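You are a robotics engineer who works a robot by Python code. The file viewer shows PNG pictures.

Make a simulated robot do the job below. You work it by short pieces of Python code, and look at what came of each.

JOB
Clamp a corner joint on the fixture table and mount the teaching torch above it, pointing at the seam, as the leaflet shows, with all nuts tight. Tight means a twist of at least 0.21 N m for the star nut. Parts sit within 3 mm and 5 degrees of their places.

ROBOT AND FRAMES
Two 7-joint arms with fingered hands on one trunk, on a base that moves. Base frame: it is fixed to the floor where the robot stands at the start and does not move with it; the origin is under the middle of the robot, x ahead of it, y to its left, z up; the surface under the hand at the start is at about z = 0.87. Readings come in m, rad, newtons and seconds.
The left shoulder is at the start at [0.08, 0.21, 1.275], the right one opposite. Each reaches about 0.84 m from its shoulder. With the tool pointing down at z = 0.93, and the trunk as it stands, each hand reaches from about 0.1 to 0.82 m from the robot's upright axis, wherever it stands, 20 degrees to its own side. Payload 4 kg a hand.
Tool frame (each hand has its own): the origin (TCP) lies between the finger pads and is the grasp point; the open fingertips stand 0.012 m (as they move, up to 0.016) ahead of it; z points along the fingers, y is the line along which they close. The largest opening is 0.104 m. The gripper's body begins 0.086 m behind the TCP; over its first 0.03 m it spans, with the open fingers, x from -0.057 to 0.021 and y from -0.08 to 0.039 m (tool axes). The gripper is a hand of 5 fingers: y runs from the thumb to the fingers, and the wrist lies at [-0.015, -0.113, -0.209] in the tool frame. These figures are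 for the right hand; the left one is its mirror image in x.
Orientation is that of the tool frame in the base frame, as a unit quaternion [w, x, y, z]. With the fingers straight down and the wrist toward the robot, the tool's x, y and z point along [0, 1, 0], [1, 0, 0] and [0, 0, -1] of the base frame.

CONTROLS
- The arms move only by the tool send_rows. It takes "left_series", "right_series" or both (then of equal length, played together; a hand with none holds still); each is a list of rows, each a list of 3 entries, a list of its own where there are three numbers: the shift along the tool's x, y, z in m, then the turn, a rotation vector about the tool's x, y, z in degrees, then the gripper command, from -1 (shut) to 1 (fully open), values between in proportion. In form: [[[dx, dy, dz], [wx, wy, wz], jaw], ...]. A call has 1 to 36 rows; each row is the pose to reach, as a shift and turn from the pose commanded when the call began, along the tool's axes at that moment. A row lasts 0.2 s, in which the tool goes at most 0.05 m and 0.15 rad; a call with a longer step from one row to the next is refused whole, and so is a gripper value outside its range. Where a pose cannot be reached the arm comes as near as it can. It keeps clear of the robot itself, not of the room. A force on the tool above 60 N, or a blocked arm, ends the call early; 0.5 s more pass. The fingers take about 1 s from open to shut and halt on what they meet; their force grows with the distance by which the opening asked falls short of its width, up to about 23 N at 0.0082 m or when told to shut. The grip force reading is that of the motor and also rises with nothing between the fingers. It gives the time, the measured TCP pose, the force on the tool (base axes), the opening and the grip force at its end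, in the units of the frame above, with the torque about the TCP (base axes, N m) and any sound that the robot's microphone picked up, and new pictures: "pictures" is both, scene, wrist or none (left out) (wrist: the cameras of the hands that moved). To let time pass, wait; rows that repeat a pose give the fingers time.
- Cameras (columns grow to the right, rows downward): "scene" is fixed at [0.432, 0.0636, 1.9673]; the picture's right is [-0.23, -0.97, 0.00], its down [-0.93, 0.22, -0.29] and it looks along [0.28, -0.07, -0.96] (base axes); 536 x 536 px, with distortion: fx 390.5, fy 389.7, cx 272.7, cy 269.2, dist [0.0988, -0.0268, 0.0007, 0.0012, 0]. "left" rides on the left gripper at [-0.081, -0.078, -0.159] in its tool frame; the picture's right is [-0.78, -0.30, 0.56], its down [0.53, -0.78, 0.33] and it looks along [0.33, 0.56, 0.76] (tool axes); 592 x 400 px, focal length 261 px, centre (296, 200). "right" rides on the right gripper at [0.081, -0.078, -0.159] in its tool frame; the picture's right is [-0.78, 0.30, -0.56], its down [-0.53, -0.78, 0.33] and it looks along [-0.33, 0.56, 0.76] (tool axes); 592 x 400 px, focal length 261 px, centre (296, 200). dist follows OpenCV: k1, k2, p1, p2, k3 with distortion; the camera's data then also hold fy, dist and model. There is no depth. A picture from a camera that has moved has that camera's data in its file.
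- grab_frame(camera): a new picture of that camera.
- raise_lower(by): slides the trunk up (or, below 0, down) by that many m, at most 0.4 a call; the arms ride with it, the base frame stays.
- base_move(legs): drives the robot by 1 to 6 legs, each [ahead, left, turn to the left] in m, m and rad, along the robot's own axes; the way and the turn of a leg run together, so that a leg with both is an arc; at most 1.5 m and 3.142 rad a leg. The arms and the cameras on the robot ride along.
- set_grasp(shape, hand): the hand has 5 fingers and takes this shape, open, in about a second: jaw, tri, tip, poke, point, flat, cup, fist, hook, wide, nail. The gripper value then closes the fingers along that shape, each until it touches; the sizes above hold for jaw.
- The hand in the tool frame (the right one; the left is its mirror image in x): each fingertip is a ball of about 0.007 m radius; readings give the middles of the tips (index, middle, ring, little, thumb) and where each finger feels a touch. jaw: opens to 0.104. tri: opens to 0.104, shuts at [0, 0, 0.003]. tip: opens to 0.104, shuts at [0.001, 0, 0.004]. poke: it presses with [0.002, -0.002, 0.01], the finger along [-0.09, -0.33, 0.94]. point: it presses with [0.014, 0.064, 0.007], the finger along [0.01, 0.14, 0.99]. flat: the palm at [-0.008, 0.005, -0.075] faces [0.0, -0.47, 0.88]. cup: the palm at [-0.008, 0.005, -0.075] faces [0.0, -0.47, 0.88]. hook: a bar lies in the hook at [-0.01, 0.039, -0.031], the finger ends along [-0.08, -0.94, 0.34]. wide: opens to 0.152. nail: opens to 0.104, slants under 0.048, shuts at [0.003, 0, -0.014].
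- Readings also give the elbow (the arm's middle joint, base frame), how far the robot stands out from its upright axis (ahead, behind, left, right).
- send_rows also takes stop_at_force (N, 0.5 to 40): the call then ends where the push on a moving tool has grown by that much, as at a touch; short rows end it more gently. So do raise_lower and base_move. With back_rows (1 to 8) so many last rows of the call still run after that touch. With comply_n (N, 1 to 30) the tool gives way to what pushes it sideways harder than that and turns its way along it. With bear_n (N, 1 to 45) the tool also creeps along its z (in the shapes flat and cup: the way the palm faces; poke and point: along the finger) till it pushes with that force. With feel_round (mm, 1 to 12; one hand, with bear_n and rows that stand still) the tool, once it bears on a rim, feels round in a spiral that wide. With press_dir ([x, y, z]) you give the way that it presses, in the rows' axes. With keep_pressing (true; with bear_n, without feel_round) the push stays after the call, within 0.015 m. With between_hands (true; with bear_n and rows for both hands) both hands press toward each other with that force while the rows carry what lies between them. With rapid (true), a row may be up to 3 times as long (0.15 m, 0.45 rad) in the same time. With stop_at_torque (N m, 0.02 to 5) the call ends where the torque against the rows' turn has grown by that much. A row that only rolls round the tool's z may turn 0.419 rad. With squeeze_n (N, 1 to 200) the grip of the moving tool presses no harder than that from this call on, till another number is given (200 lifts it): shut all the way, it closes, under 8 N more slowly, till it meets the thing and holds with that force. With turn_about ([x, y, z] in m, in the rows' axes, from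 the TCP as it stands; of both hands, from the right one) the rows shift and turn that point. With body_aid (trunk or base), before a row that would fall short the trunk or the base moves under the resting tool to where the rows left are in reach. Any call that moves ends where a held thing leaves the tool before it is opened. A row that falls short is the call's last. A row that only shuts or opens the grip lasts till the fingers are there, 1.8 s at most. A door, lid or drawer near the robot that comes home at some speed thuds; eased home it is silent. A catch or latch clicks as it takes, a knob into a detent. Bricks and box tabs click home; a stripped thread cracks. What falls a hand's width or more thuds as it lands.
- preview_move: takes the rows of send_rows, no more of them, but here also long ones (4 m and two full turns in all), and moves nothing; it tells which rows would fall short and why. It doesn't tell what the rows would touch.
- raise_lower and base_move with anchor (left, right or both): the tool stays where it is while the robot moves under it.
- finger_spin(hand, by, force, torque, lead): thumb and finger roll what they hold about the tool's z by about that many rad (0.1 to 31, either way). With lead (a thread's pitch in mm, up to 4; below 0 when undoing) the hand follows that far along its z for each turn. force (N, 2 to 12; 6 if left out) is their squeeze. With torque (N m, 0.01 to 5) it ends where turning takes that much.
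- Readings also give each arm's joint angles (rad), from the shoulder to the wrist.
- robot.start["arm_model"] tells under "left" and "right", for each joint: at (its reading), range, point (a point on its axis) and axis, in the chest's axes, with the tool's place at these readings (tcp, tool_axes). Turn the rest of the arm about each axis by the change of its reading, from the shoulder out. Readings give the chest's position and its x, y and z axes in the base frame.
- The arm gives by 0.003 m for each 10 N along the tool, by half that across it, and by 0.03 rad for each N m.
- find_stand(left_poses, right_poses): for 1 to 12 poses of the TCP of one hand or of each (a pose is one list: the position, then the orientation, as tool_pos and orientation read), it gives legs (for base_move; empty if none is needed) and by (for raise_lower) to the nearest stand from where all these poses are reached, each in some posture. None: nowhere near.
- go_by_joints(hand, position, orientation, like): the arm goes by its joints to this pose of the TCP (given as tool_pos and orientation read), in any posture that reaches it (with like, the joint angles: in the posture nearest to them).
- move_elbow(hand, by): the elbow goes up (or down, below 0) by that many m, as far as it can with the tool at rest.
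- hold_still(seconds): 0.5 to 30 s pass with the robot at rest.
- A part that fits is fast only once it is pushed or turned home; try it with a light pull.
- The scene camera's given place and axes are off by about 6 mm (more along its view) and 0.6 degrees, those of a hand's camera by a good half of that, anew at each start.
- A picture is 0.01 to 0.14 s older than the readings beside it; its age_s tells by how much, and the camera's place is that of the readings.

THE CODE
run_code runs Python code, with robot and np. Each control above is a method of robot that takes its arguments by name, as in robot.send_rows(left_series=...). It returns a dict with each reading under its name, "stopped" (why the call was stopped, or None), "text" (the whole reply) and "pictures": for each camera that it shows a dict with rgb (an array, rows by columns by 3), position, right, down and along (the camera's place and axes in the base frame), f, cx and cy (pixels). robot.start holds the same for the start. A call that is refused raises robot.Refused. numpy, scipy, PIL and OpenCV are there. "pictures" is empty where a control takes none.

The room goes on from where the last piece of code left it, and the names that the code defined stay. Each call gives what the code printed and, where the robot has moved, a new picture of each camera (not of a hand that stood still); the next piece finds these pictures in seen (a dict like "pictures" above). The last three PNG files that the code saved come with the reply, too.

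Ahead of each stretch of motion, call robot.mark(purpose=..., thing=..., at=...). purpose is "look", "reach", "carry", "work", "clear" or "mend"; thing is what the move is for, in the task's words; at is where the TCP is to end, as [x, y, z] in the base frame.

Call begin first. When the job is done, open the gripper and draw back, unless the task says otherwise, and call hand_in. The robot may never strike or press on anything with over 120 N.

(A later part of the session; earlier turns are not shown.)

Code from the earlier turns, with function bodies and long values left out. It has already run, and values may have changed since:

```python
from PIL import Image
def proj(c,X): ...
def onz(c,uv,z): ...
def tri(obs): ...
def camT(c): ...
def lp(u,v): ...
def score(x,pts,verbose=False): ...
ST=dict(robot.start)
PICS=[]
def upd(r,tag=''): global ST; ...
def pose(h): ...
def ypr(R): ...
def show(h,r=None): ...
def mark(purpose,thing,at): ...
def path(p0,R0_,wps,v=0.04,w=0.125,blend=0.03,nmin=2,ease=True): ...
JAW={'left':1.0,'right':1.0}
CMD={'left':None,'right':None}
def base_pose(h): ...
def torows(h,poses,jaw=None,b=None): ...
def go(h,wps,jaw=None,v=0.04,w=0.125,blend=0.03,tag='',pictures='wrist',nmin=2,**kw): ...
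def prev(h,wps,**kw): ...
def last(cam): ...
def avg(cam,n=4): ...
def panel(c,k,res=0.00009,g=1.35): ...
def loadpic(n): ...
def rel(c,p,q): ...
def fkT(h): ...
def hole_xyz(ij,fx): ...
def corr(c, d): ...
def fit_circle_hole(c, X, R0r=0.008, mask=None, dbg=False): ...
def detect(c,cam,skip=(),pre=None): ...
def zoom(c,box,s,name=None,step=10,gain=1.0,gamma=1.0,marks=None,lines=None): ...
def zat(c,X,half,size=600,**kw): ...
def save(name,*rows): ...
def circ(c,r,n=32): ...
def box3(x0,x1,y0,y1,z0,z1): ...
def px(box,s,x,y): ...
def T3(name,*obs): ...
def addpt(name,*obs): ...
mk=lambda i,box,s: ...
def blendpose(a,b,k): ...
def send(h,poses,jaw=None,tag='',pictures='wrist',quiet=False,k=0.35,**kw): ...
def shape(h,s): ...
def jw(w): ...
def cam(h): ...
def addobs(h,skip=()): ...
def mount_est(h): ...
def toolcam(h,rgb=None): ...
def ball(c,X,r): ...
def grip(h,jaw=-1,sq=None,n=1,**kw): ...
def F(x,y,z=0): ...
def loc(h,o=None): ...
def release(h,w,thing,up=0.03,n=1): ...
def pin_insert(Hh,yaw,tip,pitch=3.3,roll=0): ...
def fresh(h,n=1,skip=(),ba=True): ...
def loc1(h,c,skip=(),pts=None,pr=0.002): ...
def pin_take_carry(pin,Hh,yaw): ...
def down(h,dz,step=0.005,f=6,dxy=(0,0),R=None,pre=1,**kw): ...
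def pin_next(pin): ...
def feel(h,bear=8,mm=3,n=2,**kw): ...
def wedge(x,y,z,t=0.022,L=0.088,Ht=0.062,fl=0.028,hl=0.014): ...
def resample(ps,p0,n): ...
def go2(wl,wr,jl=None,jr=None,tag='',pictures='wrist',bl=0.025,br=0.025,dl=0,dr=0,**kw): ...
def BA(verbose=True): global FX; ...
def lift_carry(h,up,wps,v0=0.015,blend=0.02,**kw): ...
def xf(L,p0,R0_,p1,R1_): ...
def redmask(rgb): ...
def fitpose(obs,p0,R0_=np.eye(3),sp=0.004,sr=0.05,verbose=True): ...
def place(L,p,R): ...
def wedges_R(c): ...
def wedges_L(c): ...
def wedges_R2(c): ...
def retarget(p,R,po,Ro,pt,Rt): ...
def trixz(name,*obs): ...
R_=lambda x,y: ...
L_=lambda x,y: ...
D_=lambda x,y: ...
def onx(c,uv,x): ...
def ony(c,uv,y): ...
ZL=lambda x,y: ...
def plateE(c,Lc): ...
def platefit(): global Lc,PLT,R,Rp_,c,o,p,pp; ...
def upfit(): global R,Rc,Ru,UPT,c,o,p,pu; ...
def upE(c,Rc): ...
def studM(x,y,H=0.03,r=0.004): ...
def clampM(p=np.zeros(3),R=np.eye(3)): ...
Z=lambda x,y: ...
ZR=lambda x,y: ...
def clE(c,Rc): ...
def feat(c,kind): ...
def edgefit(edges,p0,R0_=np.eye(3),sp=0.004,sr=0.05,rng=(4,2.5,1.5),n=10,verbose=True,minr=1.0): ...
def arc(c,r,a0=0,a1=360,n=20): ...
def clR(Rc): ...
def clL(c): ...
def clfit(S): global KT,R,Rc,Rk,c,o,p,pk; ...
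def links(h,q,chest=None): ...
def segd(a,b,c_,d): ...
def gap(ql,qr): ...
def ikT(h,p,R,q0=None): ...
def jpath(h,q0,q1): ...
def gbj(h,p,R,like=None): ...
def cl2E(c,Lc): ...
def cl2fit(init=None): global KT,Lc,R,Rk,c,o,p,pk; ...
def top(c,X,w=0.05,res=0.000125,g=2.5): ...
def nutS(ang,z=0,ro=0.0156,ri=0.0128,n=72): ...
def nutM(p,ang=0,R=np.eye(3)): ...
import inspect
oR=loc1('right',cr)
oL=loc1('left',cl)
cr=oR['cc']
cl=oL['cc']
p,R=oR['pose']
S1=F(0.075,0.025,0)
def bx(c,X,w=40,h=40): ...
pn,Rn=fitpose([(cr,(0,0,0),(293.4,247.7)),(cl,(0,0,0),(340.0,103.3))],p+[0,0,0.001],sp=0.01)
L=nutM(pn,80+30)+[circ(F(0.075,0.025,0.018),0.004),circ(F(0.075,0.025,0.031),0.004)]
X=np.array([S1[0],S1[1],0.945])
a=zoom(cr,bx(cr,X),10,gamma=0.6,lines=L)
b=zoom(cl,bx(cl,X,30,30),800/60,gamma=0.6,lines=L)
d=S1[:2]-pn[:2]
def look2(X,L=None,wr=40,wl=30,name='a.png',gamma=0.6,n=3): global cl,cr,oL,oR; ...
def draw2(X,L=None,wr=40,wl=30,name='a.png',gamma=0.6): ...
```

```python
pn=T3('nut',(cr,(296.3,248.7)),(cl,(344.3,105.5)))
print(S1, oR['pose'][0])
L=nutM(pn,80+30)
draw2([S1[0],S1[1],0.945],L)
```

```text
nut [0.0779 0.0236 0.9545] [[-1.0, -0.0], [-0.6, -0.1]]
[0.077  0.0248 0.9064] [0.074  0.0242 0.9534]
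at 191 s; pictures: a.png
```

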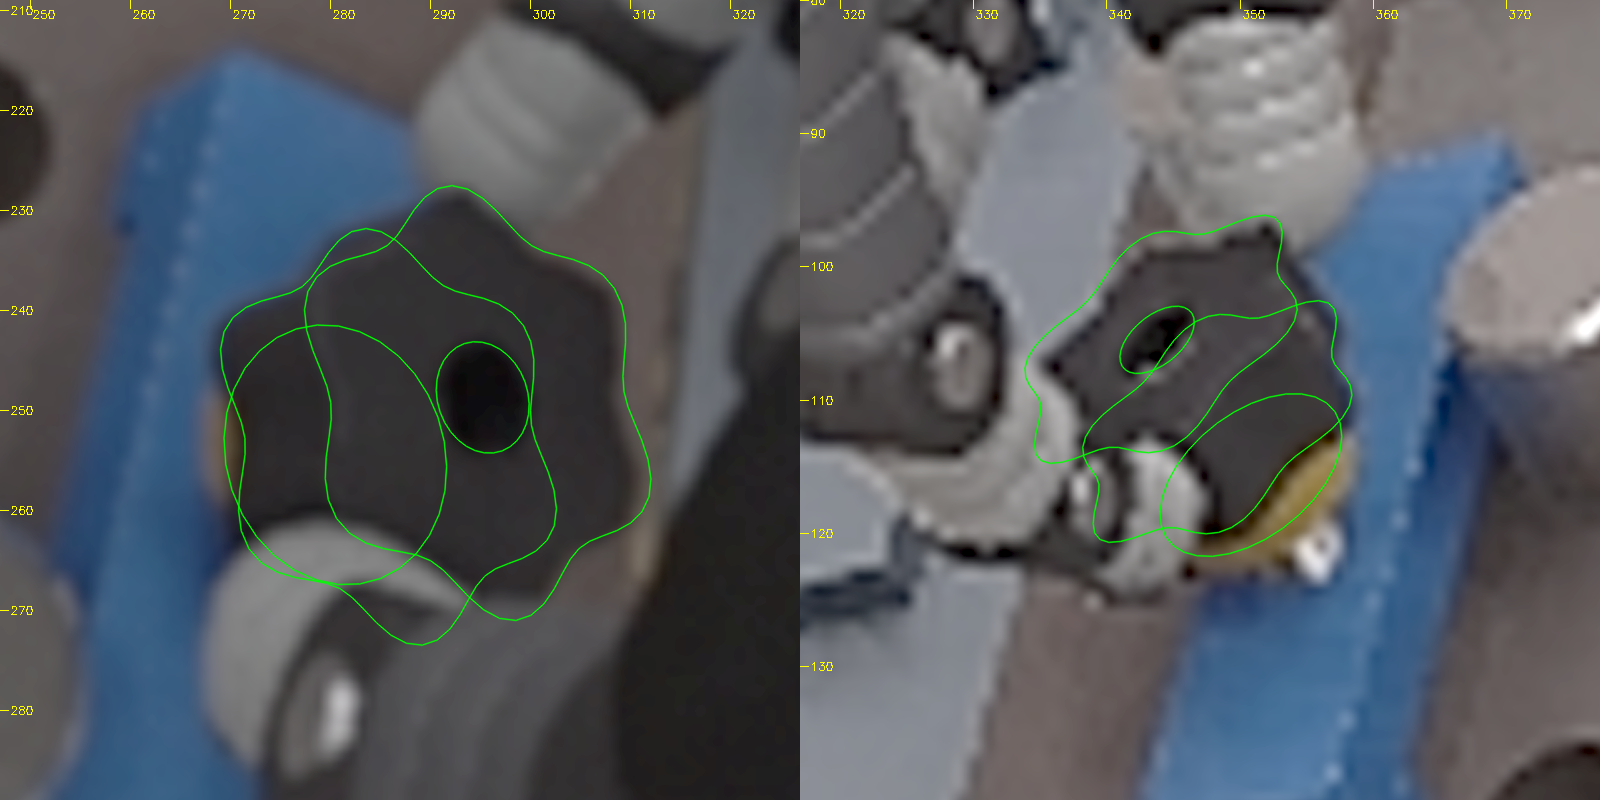

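```python
for z in (0.953,0.955,0.957,0.959): print(z,onz(cr,(296.3,248.7),z),onz(cl,(344.3,105.5),z))
oldR=[c for c in PICS if c['cam']=='right' and c['tag']=='avg'][-2]; oldL=[c for c in PICS if c['cam']=='left' and c['tag']=='avg'][-2]
a=zoom(oldR,(255,220,325,285),10,gamma=0.5,gain=1.2); b=zoom(cr,(255,220,325,285),10,gamma=0.5,gain=1.2)
c_=zoom(oldL,(325,88,365,125),17.5,gamma=0.5,gain=1.1); d_=zoom(cl,(325,88,365,125),17.5,gamma=0.5,gain=1.1)
Image.fromarray(np.vstack([np.hstack([a,b]),np.hstack([c_,d_])])).save('a.png')
print(ST['right_fingertips'])
```

```text
0.953 [0.0797 0.0245 0.953 ] [0.0782 0.0222 0.953 ]
0.955 [0.0785 0.0236 0.955 ] [0.0766 0.0245 0.955 ]
0.957 [0.0772 0.0228 0.957 ] [0.075  0.0268 0.957 ]
0.959 [0.076  0.0219 0.959 ] [0.0734 0.0291 0.959 ]
[[-0.0004, 0.0206, 0.0043], [-0.0082, -0.0031, -0.0549], [-0.0251, -0.0053, -0.0615], [-0.0376, -0.0061, -0.0682], [0.0, -0.0193, 0.0033]]
at 191 s; pictures: a.png
```

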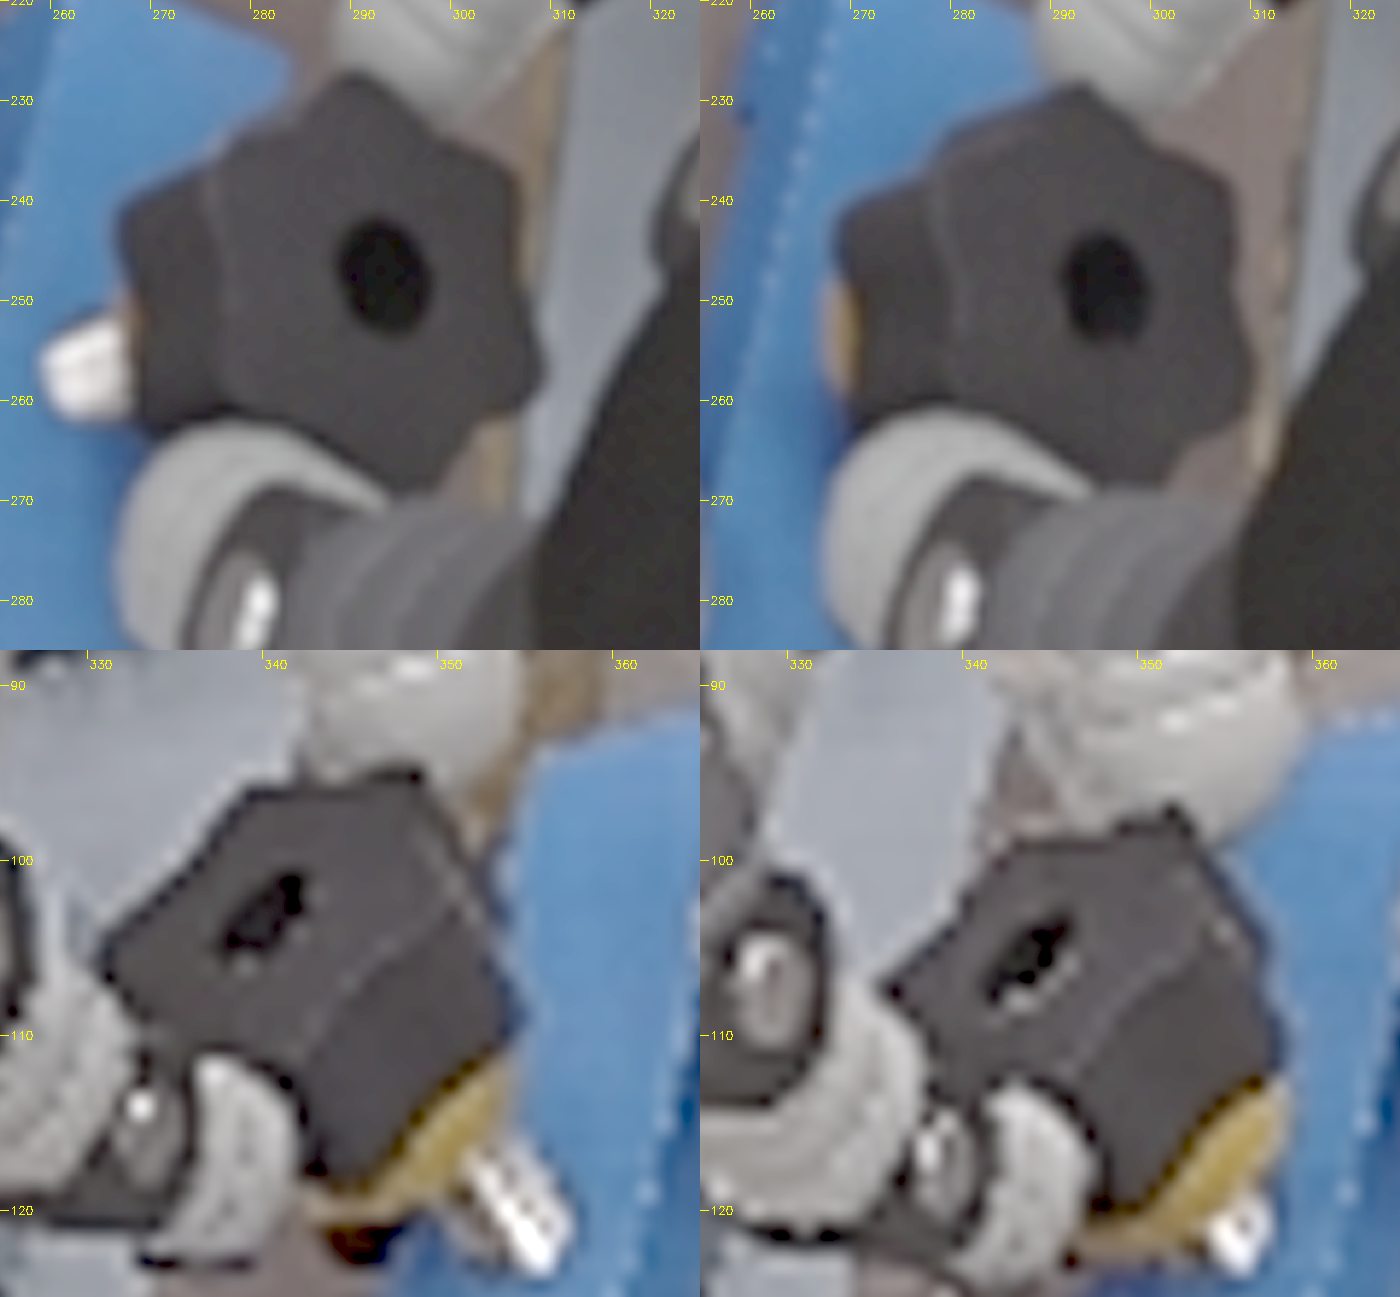

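```python
p,R=base_pose('right')
mark('work','star nut',p-[0,0,0.001])
def turn(h,deg,n,ax=(0,0,0),**kw):
    rows=[[[0,0,0],[0,0,deg*(k+1)/n],JAW[h]] for k in range(n)]
    if np.abs(ax).max()>0: kw['turn_about']=[float(a) for a in ax]
    r=upd(robot.send_rows(**{h+'_series':rows},pictures='wrist',**kw)); CMD[h]=None; show(h); return r
r=turn('right',0.0,2,bear_n=3)
look2([S1[0],S1[1],0.945],[circ([S1[0],S1[1],0.9544],0.004)])
```

```text
t191.6 right p [0.0752 0.0223 0.9534] ypr [80.   1.4  0.2] F [-0.8  0.3  0.6] M [ 0.03 -0.05  0.02] w 0.028 gf 3.3 q [ 0.18  0.84 -0.81  1.24  1.06 -1.36 -0.78] stop: None
    left_mean force: [0.12, -0.1, -0.19] | right_mean force: [-0.28, 0.44, -0.28] | right_touch: [[-0.0022, 0.0152, 0.0039], -, -, -, [-0.0027, -0.0137, 0.0027]] | right joints allow a turn about the tool's z of: [3.491, -1.222]
  loc1 n=13 [0.074  0.0247 0.9513] [79.95  1.34  0.29] d [ 1.6 -0.5  0.2  0.4  0.2  0.3]
  loc1 n=17 [0.0295 0.2304 1.0198] [-54.88   7.93   0.18] d [-0.9  0.3  0.  -0.3 -1.2 -0.9]
at 192 s; pictures: scene, a.png
```

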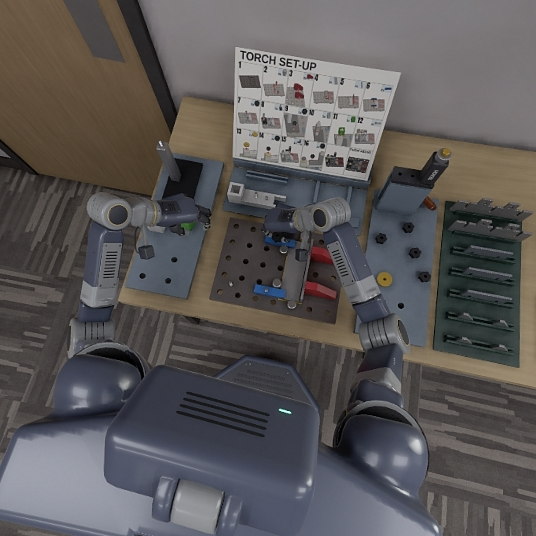

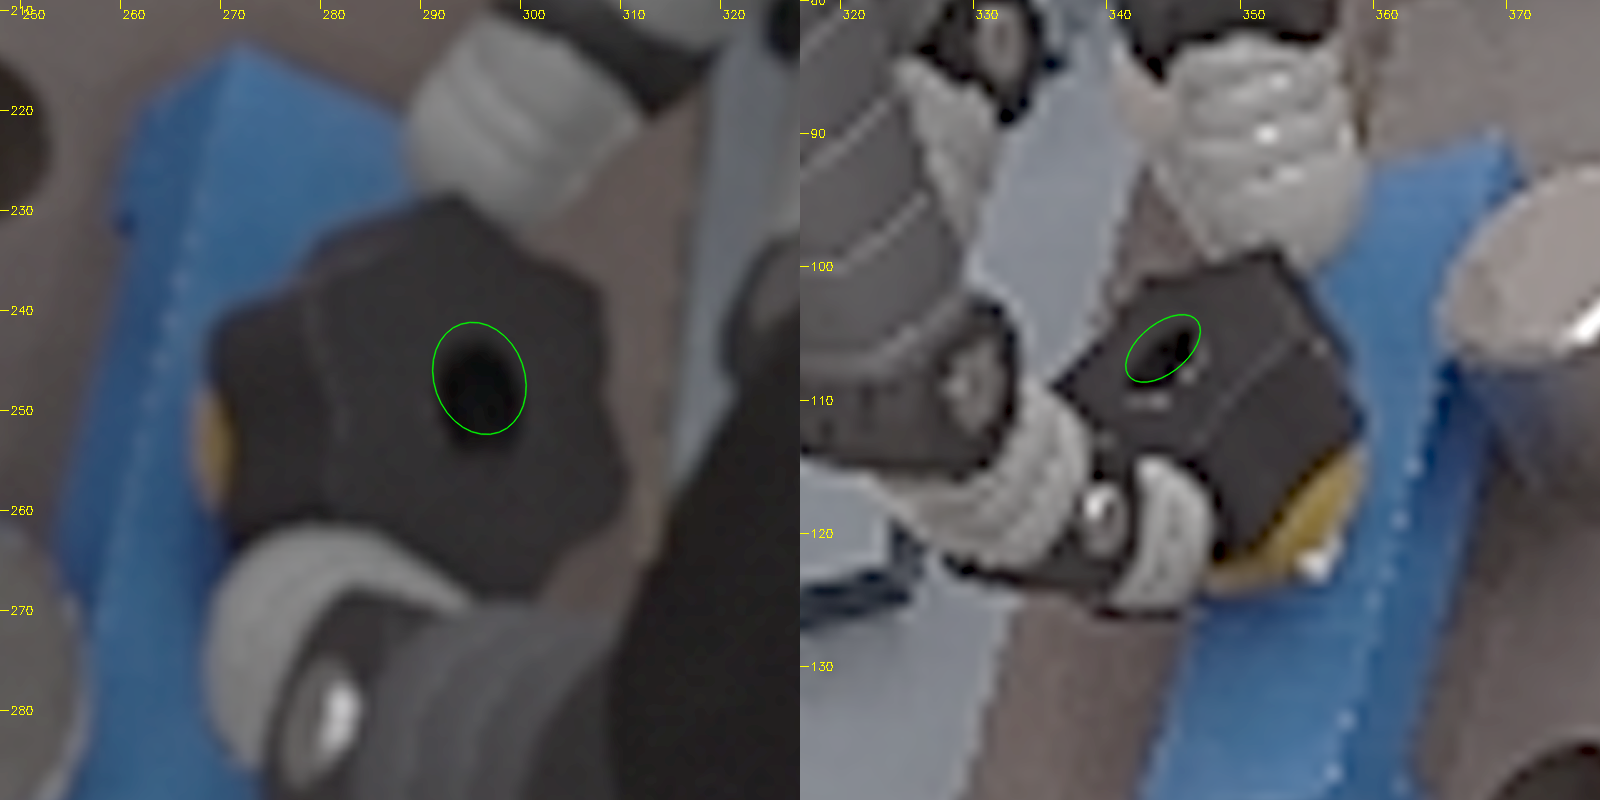

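```python
r=turn('right',60,5,ax=(-0.0028,0,0),bear_n=3)
look2([S1[0],S1[1],0.945],[circ([S1[0],S1[1],0.9504],0.004)])
```

```text
t193.1 right p [0.0761 0.0289 0.951 ] ypr [20.   0.7  1.6] F [-0.1  4.6  0.3] M [ 0.02 -0.    0.07] w 0.0264 gf 7.7 q [ 0.06  0.64 -0.8   1.54  0.21 -1.36  0.46] stop: None
    right_touch: [[-0.0011, 0.0163, 0.0045], -, -, -, [-0.0015, -0.0144, 0.0034]] | right joints allow a turn about the tool's z of: [2.269, -2.269]
  loc1 n=8 [0.0762 0.0282 0.9487] [19.98  0.73  1.55] d [ 0.2  0.4  0.6 -0.   0.4 -0.3]
  loc1 n=16 [0.0293 0.2311 1.0199] [-54.88   7.95   0.18] d [ 0.9 -0.8 -0.2 -0.  -0.4  0.2]
at 193 s; pictures: scene, right, a.png
```

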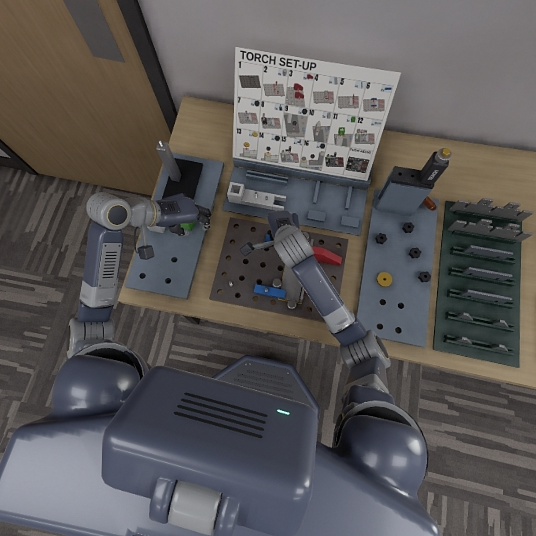

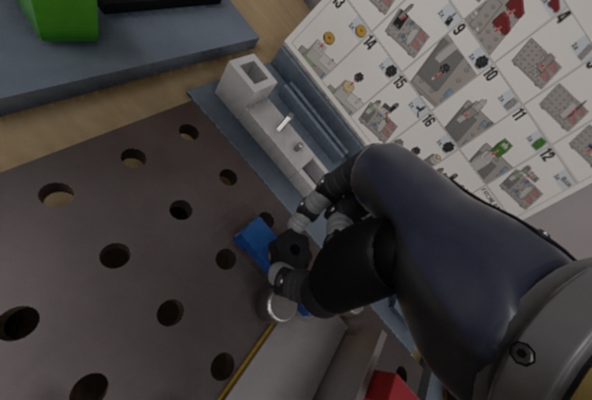

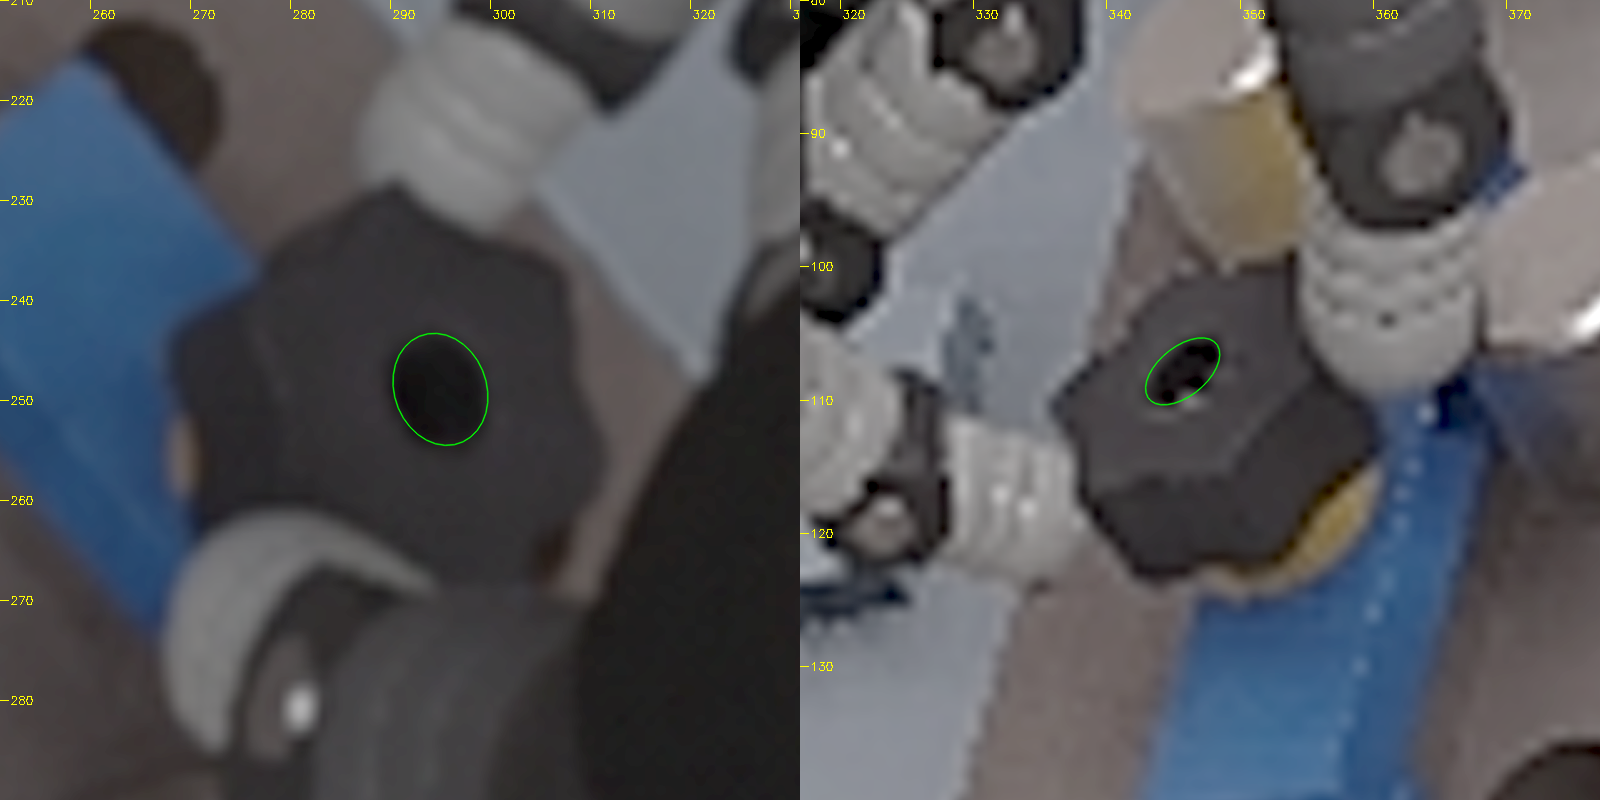

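```python
p,R=pose('right'); d=np.r_[S1[:2]-oR['pose'][0][:2],0]; print(d)
r=send('right',[(p+d*0.6,R),(p+d,R)],bear_n=3,pictures='none')
def spin(h,by,**kw):
    t0=ST['t']; r=upd(robot.finger_spin(hand=h,by=by,**kw)); CMD[h]=None; show(h); print('dt',ST['t']-t0); return r
look2([S1[0],S1[1],0.945],[circ([S1[0],S1[1],0.9484],0.004)])
```

```text
[ 0.0008 -0.0035  0.    ]
t194.0 right p [0.0756 0.0262 0.9493] ypr [20.1  0.8  1.5] F [-0.5  9.6  3.8] M [0.   0.01 0.04] w 0.0268 gf 8.5 q [ 0.07  0.63 -0.8   1.54  0.21 -1.36  0.45] stop: None
    right_touch: [[-0.0015, 0.016, 0.0033], -, -, -, [-0.0006, -0.0139, 0.0027]] | right joints allow a turn about the tool's z of: [2.269, -2.269]
    meas-cmd mm [-1.3  0.8 -1.7]  fk-cmd [-3.2  2.2  1.3]
  loc1 n=7 [0.0764 0.027  0.9486] [20.13  0.72  1.65] d [ 1.4 -0.   1.6  0.  -0.1 -0.5]
  loc1 n=15 [0.0291 0.2314 1.0198] [-54.85   7.98   0.17] d [ 0.9 -0.8 -0.1  0.2 -0.2  0.3]
at 194 s; pictures: scene, a.png
```

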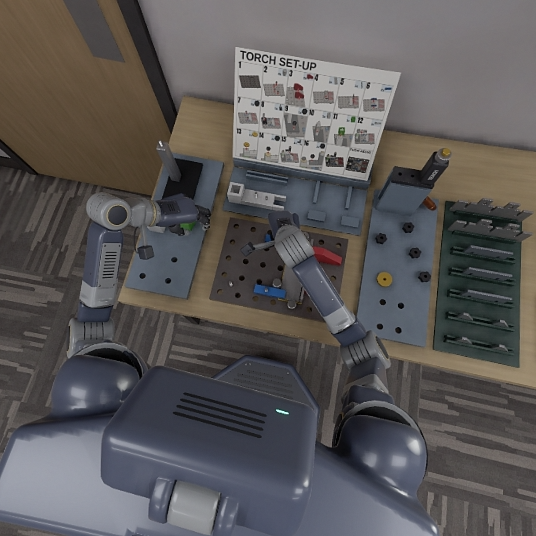

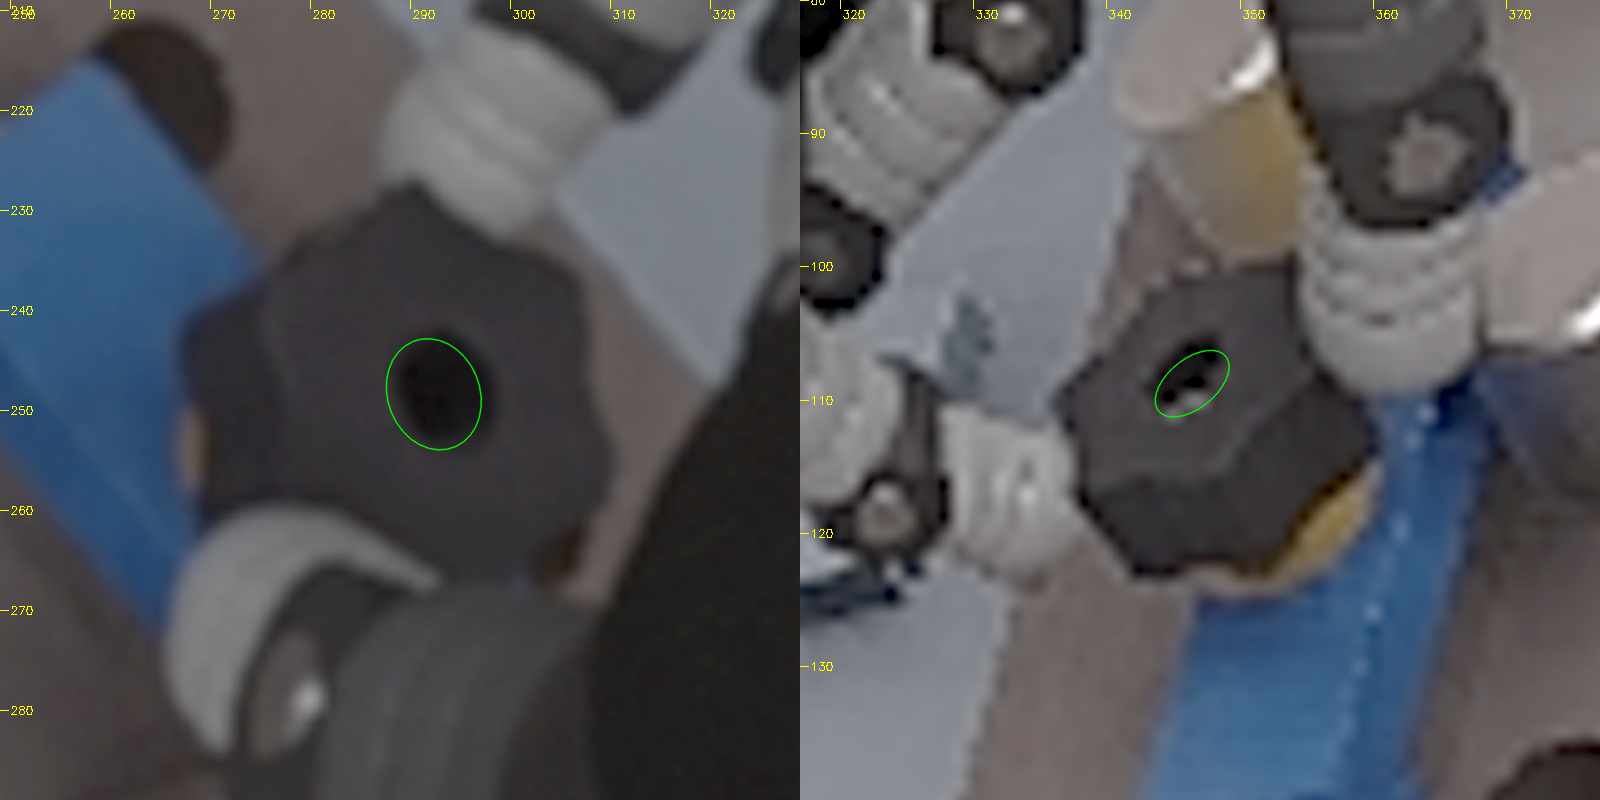

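```python
r=spin('right',12.6,torque=0.3,lead=1.25)
print({k:v for k,v in r.items() if k not in ('pictures','text') and not k.startswith(('left','right','chest','robot','trunk','stands'))})
look2([S1[0],S1[1],0.945],[circ([S1[0],S1[1],0.9484],0.004)])
```

```text
t230.0 right p [0.0783 0.0221 0.9473] ypr [20.2  0.5  1.4] F [-0.4 -0.6  0.6] M [-0.    0.01 -0.02] w 0.0307 gf 0.1 q [ 0.07  0.63 -0.8   1.54  0.21 -1.36  0.44] stop: None
    fingers rolled: 12.654 | strokes: 18
dt 36.0
{'stopped': None, 't': 230.0, 'fingers rolled': 12.654, 'strokes': 18}
  loc1 n=7 [0.0776 0.0226 0.9447] [20.09  0.49  1.46] d [ 1.4 -0.9  1.5 -0.3  0.1 -0.7]
  loc1 n=17 [0.0297 0.2304 1.02  ] [-54.88   7.88   0.16] d [-0.2  0.2  0.1 -0.  -0.4  0.2]
at 230 s; pictures: scene, right, a.png
```

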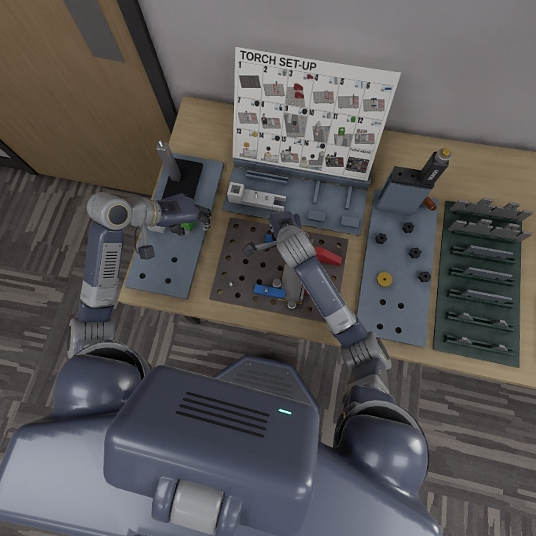

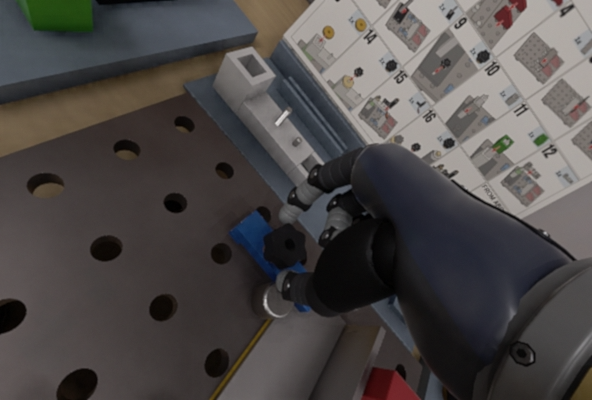

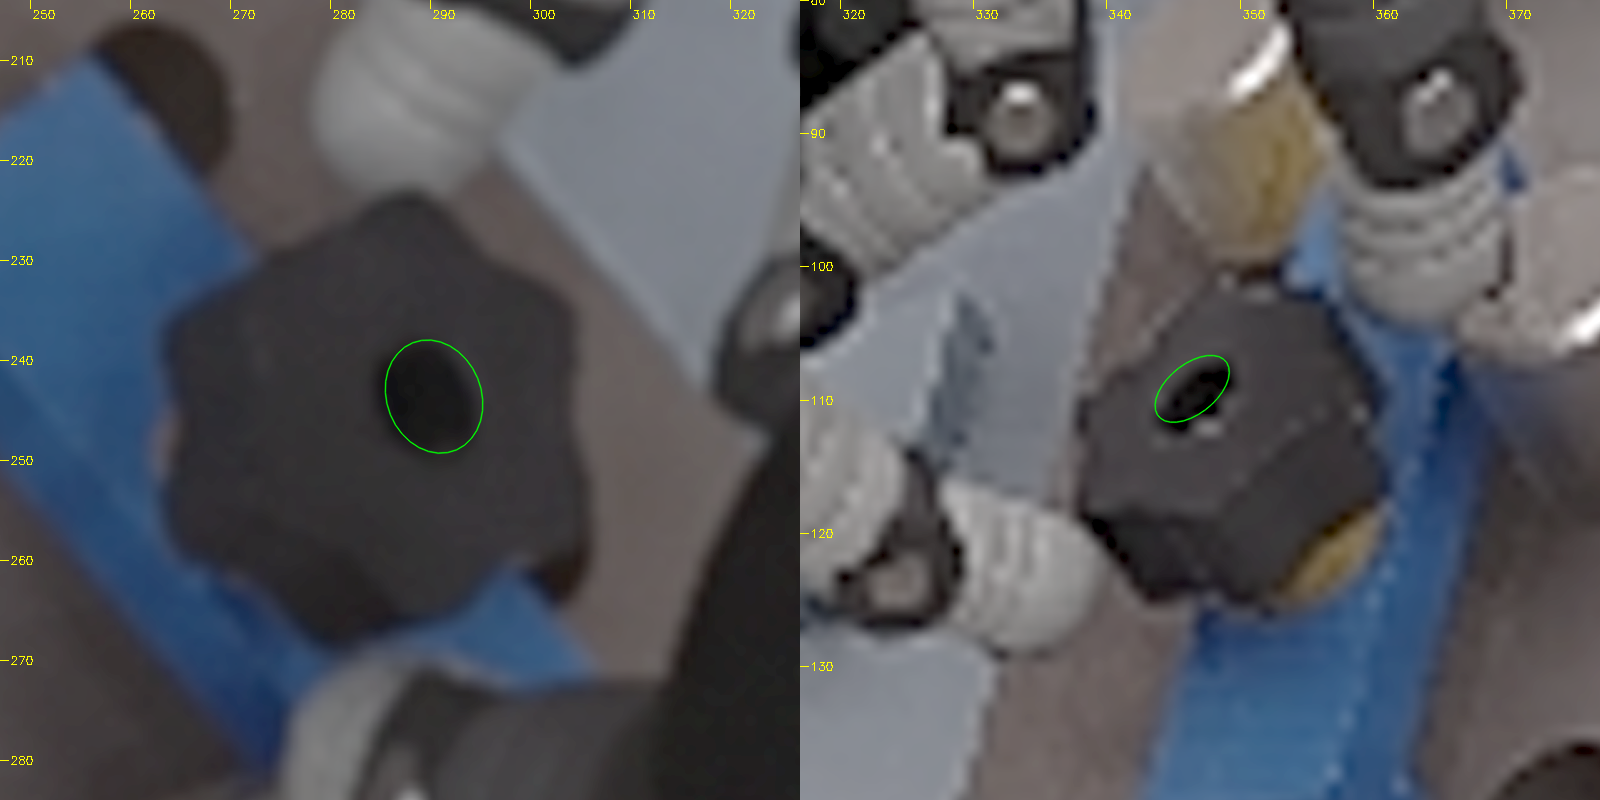

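```python
p,R=pose('right'); d=np.r_[S1[:2]-oR['pose'][0][:2],0.0015]; print(d)
JAW['right']=jw(ST['right_grip_width']); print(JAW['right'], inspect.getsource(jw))
r=send('right',[(p+d,R)],pictures='none')
r=spin('right',21,torque=0.3,lead=1.25)
look2([S1[0],S1[1],0.945],[circ([S1[0],S1[1],0.9445],0.004)])
```

```text
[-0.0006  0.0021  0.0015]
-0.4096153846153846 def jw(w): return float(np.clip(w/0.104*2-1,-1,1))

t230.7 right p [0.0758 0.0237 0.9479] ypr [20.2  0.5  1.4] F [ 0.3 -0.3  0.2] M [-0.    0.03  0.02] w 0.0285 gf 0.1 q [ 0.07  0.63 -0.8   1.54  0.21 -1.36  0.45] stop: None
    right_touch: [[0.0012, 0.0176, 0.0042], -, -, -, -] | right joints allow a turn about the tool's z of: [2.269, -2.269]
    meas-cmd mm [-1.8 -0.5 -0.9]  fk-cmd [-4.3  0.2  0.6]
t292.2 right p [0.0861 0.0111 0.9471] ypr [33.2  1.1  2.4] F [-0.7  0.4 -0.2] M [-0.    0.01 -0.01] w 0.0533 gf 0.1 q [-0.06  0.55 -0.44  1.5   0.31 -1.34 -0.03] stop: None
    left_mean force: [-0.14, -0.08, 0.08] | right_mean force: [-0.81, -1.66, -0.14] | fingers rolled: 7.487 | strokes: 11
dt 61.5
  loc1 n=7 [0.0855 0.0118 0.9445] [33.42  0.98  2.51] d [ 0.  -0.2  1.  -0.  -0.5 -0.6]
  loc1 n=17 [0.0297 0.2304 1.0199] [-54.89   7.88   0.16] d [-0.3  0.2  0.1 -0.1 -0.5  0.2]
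at 292 s; pictures: scene, right, a.png
```

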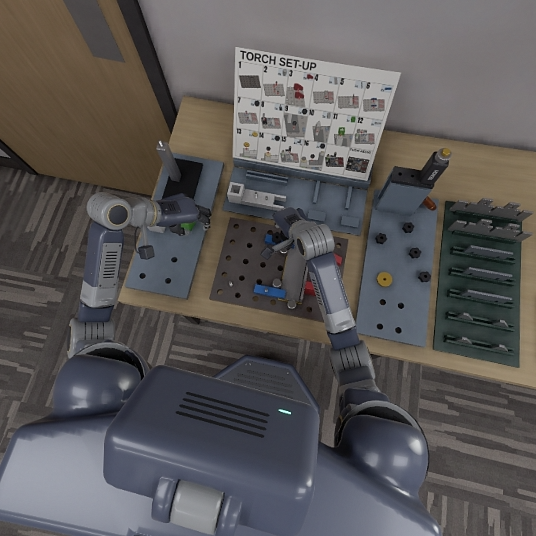

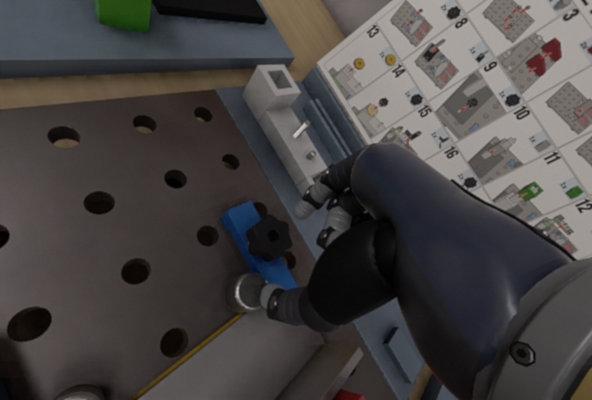

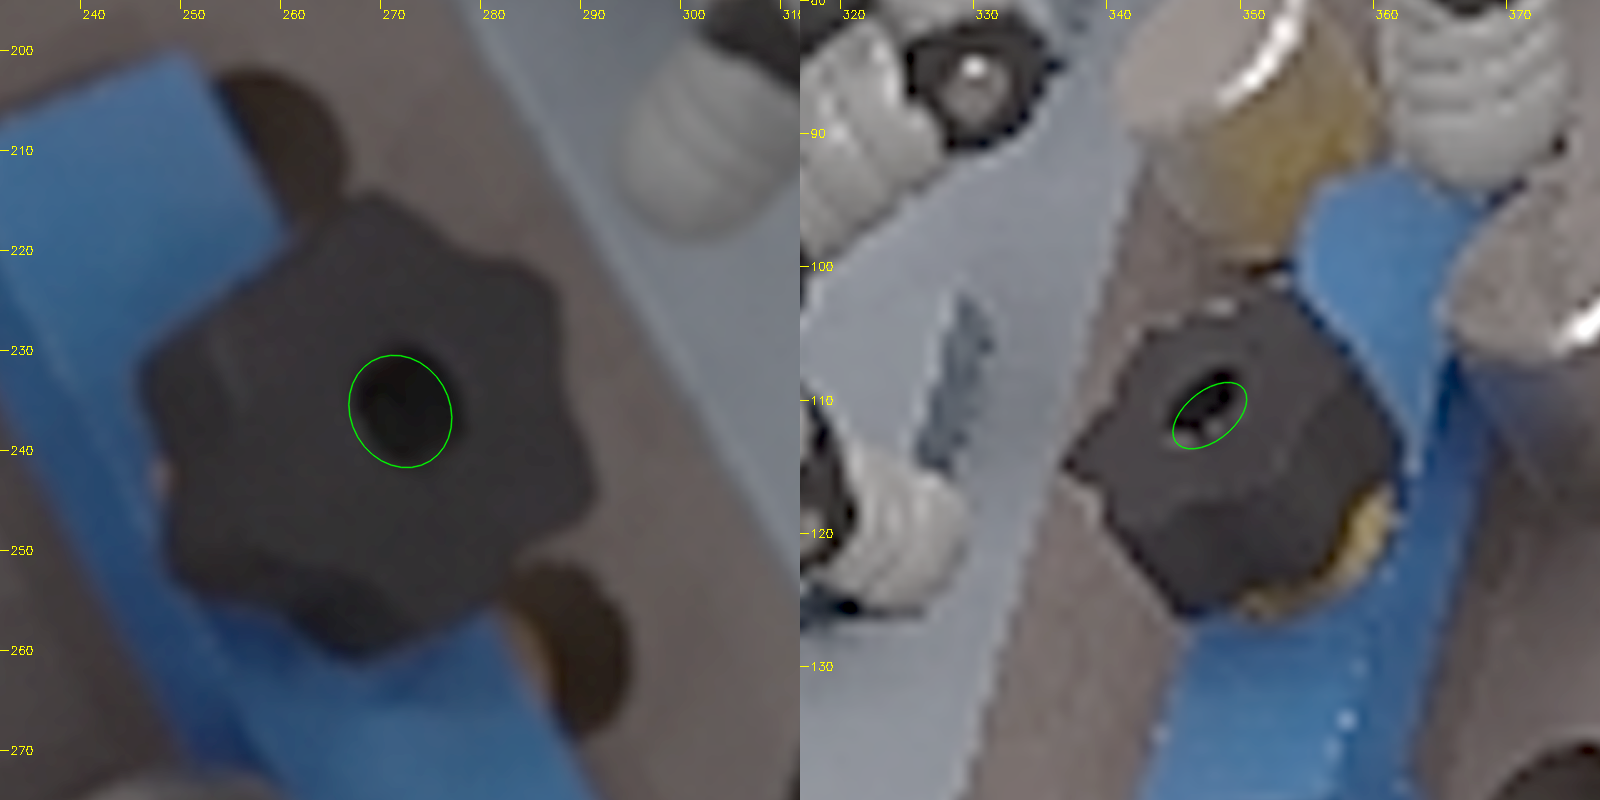

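```python
print(r['text']); print(r['stopped'])
X=[0.075,0.0,0.925]
draw2([S1[0],S1[1]-0.01,0.93],None,wr=80,wl=60)
cs=camT(avg('scene',3)); zoom(cs,(200,170,380,330),6,name='b.png')
```

```text
t: 292.2
left_tool_pos: [0.8695, 0.1644, 1.0195]
left_orientation: [0.07, 0.994, 0.089, 0.008]
left_force: [0.1, -0.5, 0.1]
left_mean force: [-0.14, -0.08, 0.08]
left_wrist_torque: [0.01, -0.01, -0.04]
left_grip_width: 0.0333
left_gripper_force: 0.0
left_shape: tri
left_fingertips: [[-0.0088, 0.0239, 0.0043], [0.0089, 0.024, 0.0043], [0.0251, -0.0069, -0.0563], [0.0372, -0.0087, -0.0618], [0.0, -0.0247, 0.0033]]
left_joint angles: [1.082, 0.733, -0.908, 1.719, 1.241, -1.552, -0.731]
left_elbow: [0.6415, 0.4353, 1.0395]
right_tool_pos: [0.8278, -0.058, 0.9471]
right_orientation: [-0.01, 0.653, 0.757, 0.021]
right_force: [-0.5, 0.7, -0.2]
right_mean force: [-0.81, -1.66, -0.14]
right_wrist_torque: [0.0, 0.01, -0.01]
right_grip_width: 0.0533
right_gripper_force: 0.1
right_shape: tip
right_fingertips: [[-0.0004, 0.0332, 0.0043], [-0.0092, -0.0045, -0.0488], [-0.0248, -0.0074, -0.0552], [-0.0362, -0.0075, -0.0624], [0.0004, -0.0357, 0.0039]]
right_joint angles: [-0.059, 0.553, -0.436, 1.503, 0.312, -1.337, -0.028]
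right_elbow: [0.4509, -0.1303, 1.0119]
trunk travel left (down, up): [-0.65, 0.19]
robot x, y, heading: [0.3343, 0.1542, -0.439]
stands out: [0.588, 0.27, 0.451, 0.277]
chest position: [0.3402, 0.154, 1.2761]
chest axes: [[0.905, -0.4254, -0.0024], [0.4254, 0.905, -0.0009], [0.0026, -0.0002, 1.0]]
fingers rolled: 7.487
strokes: 11
None
at 292 s; pictures: a.png, b.png
```

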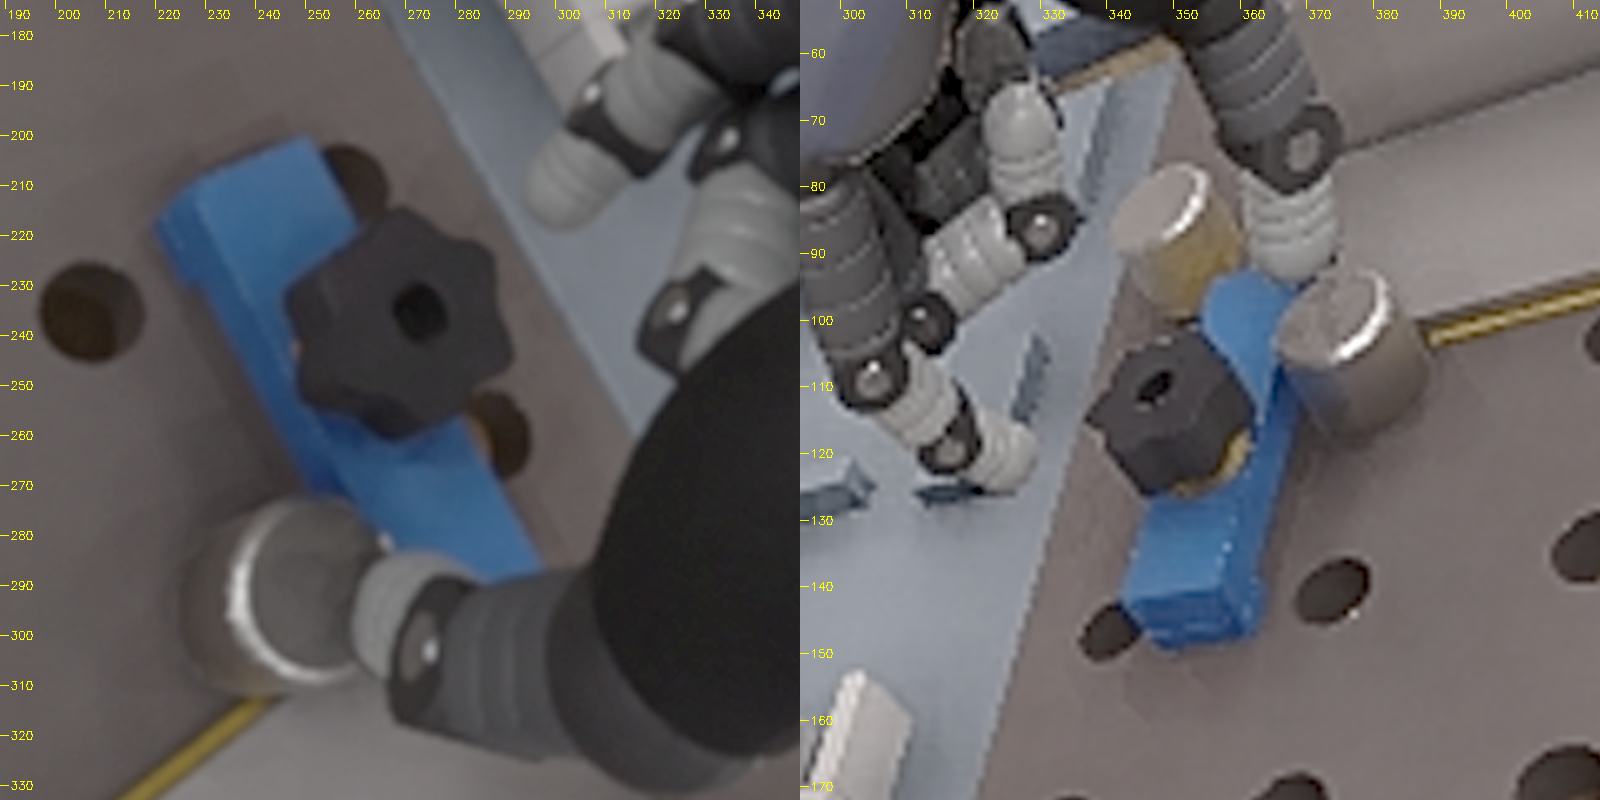

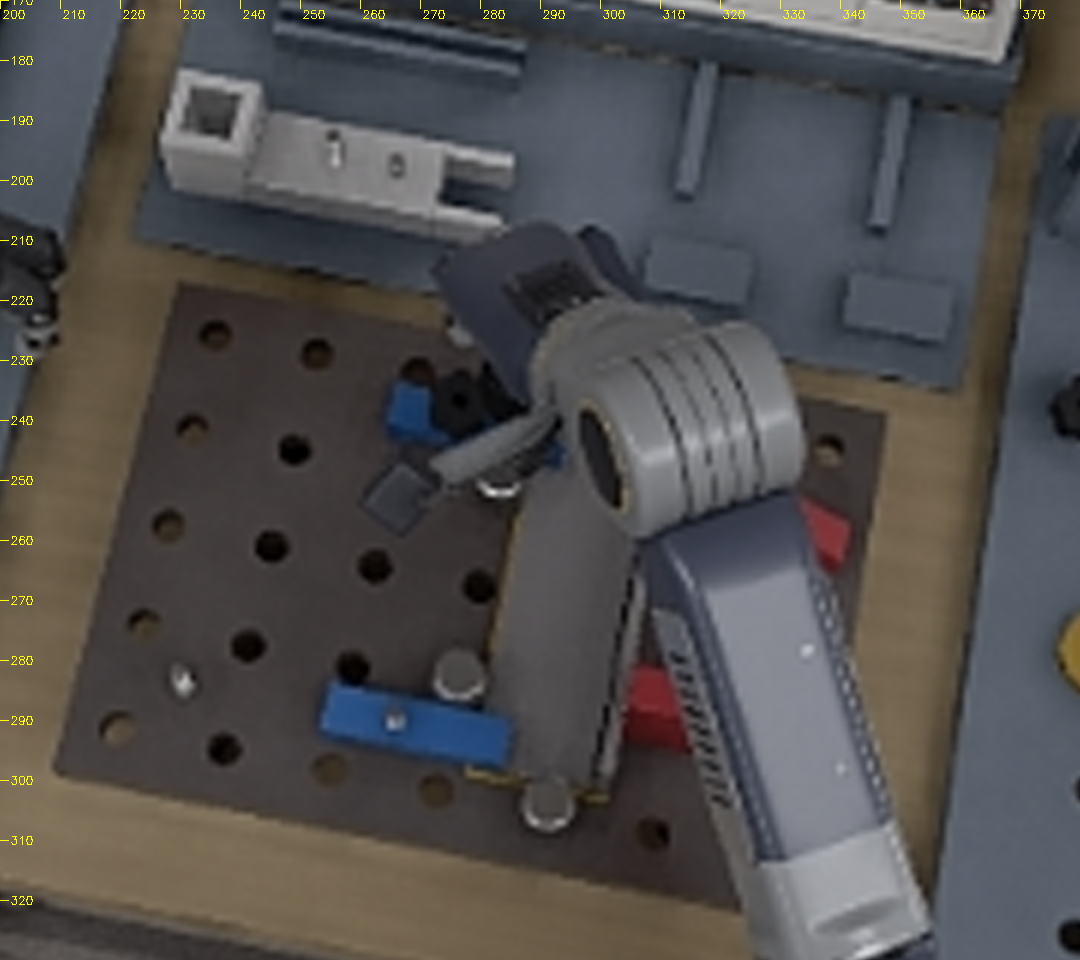

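```python
pn=T3('nut',(cr,(272.9,235.2)),(cl,(347.4,110.0)))
for nm,uv in [('a',(269.3,214.2)),('b',(286.5,222.5)),('c',(291.8,245.5))]:
    q=onz(cr,uv,pn[2]); print(q,np.degrees(np.arctan2(*(q-pn)[1::-1]))%60,np.linalg.norm(q-pn))
draw2([S1[0],S1[1],0.94],nutM(pn,20))
```

```text
nut [0.0764 0.025  0.9468] [[-0.2, 0.1], [-0.1, -0.0]]
[0.0827 0.0389 0.9468] 5.750749334081831 0.01531112566002903
[0.0918 0.0278 0.9468] 10.247961917366245 0.015720173753570998
[0.0857 0.0119 0.9468] 5.527094577224091 0.016052509535467326
at 292 s; pictures: a.png
```

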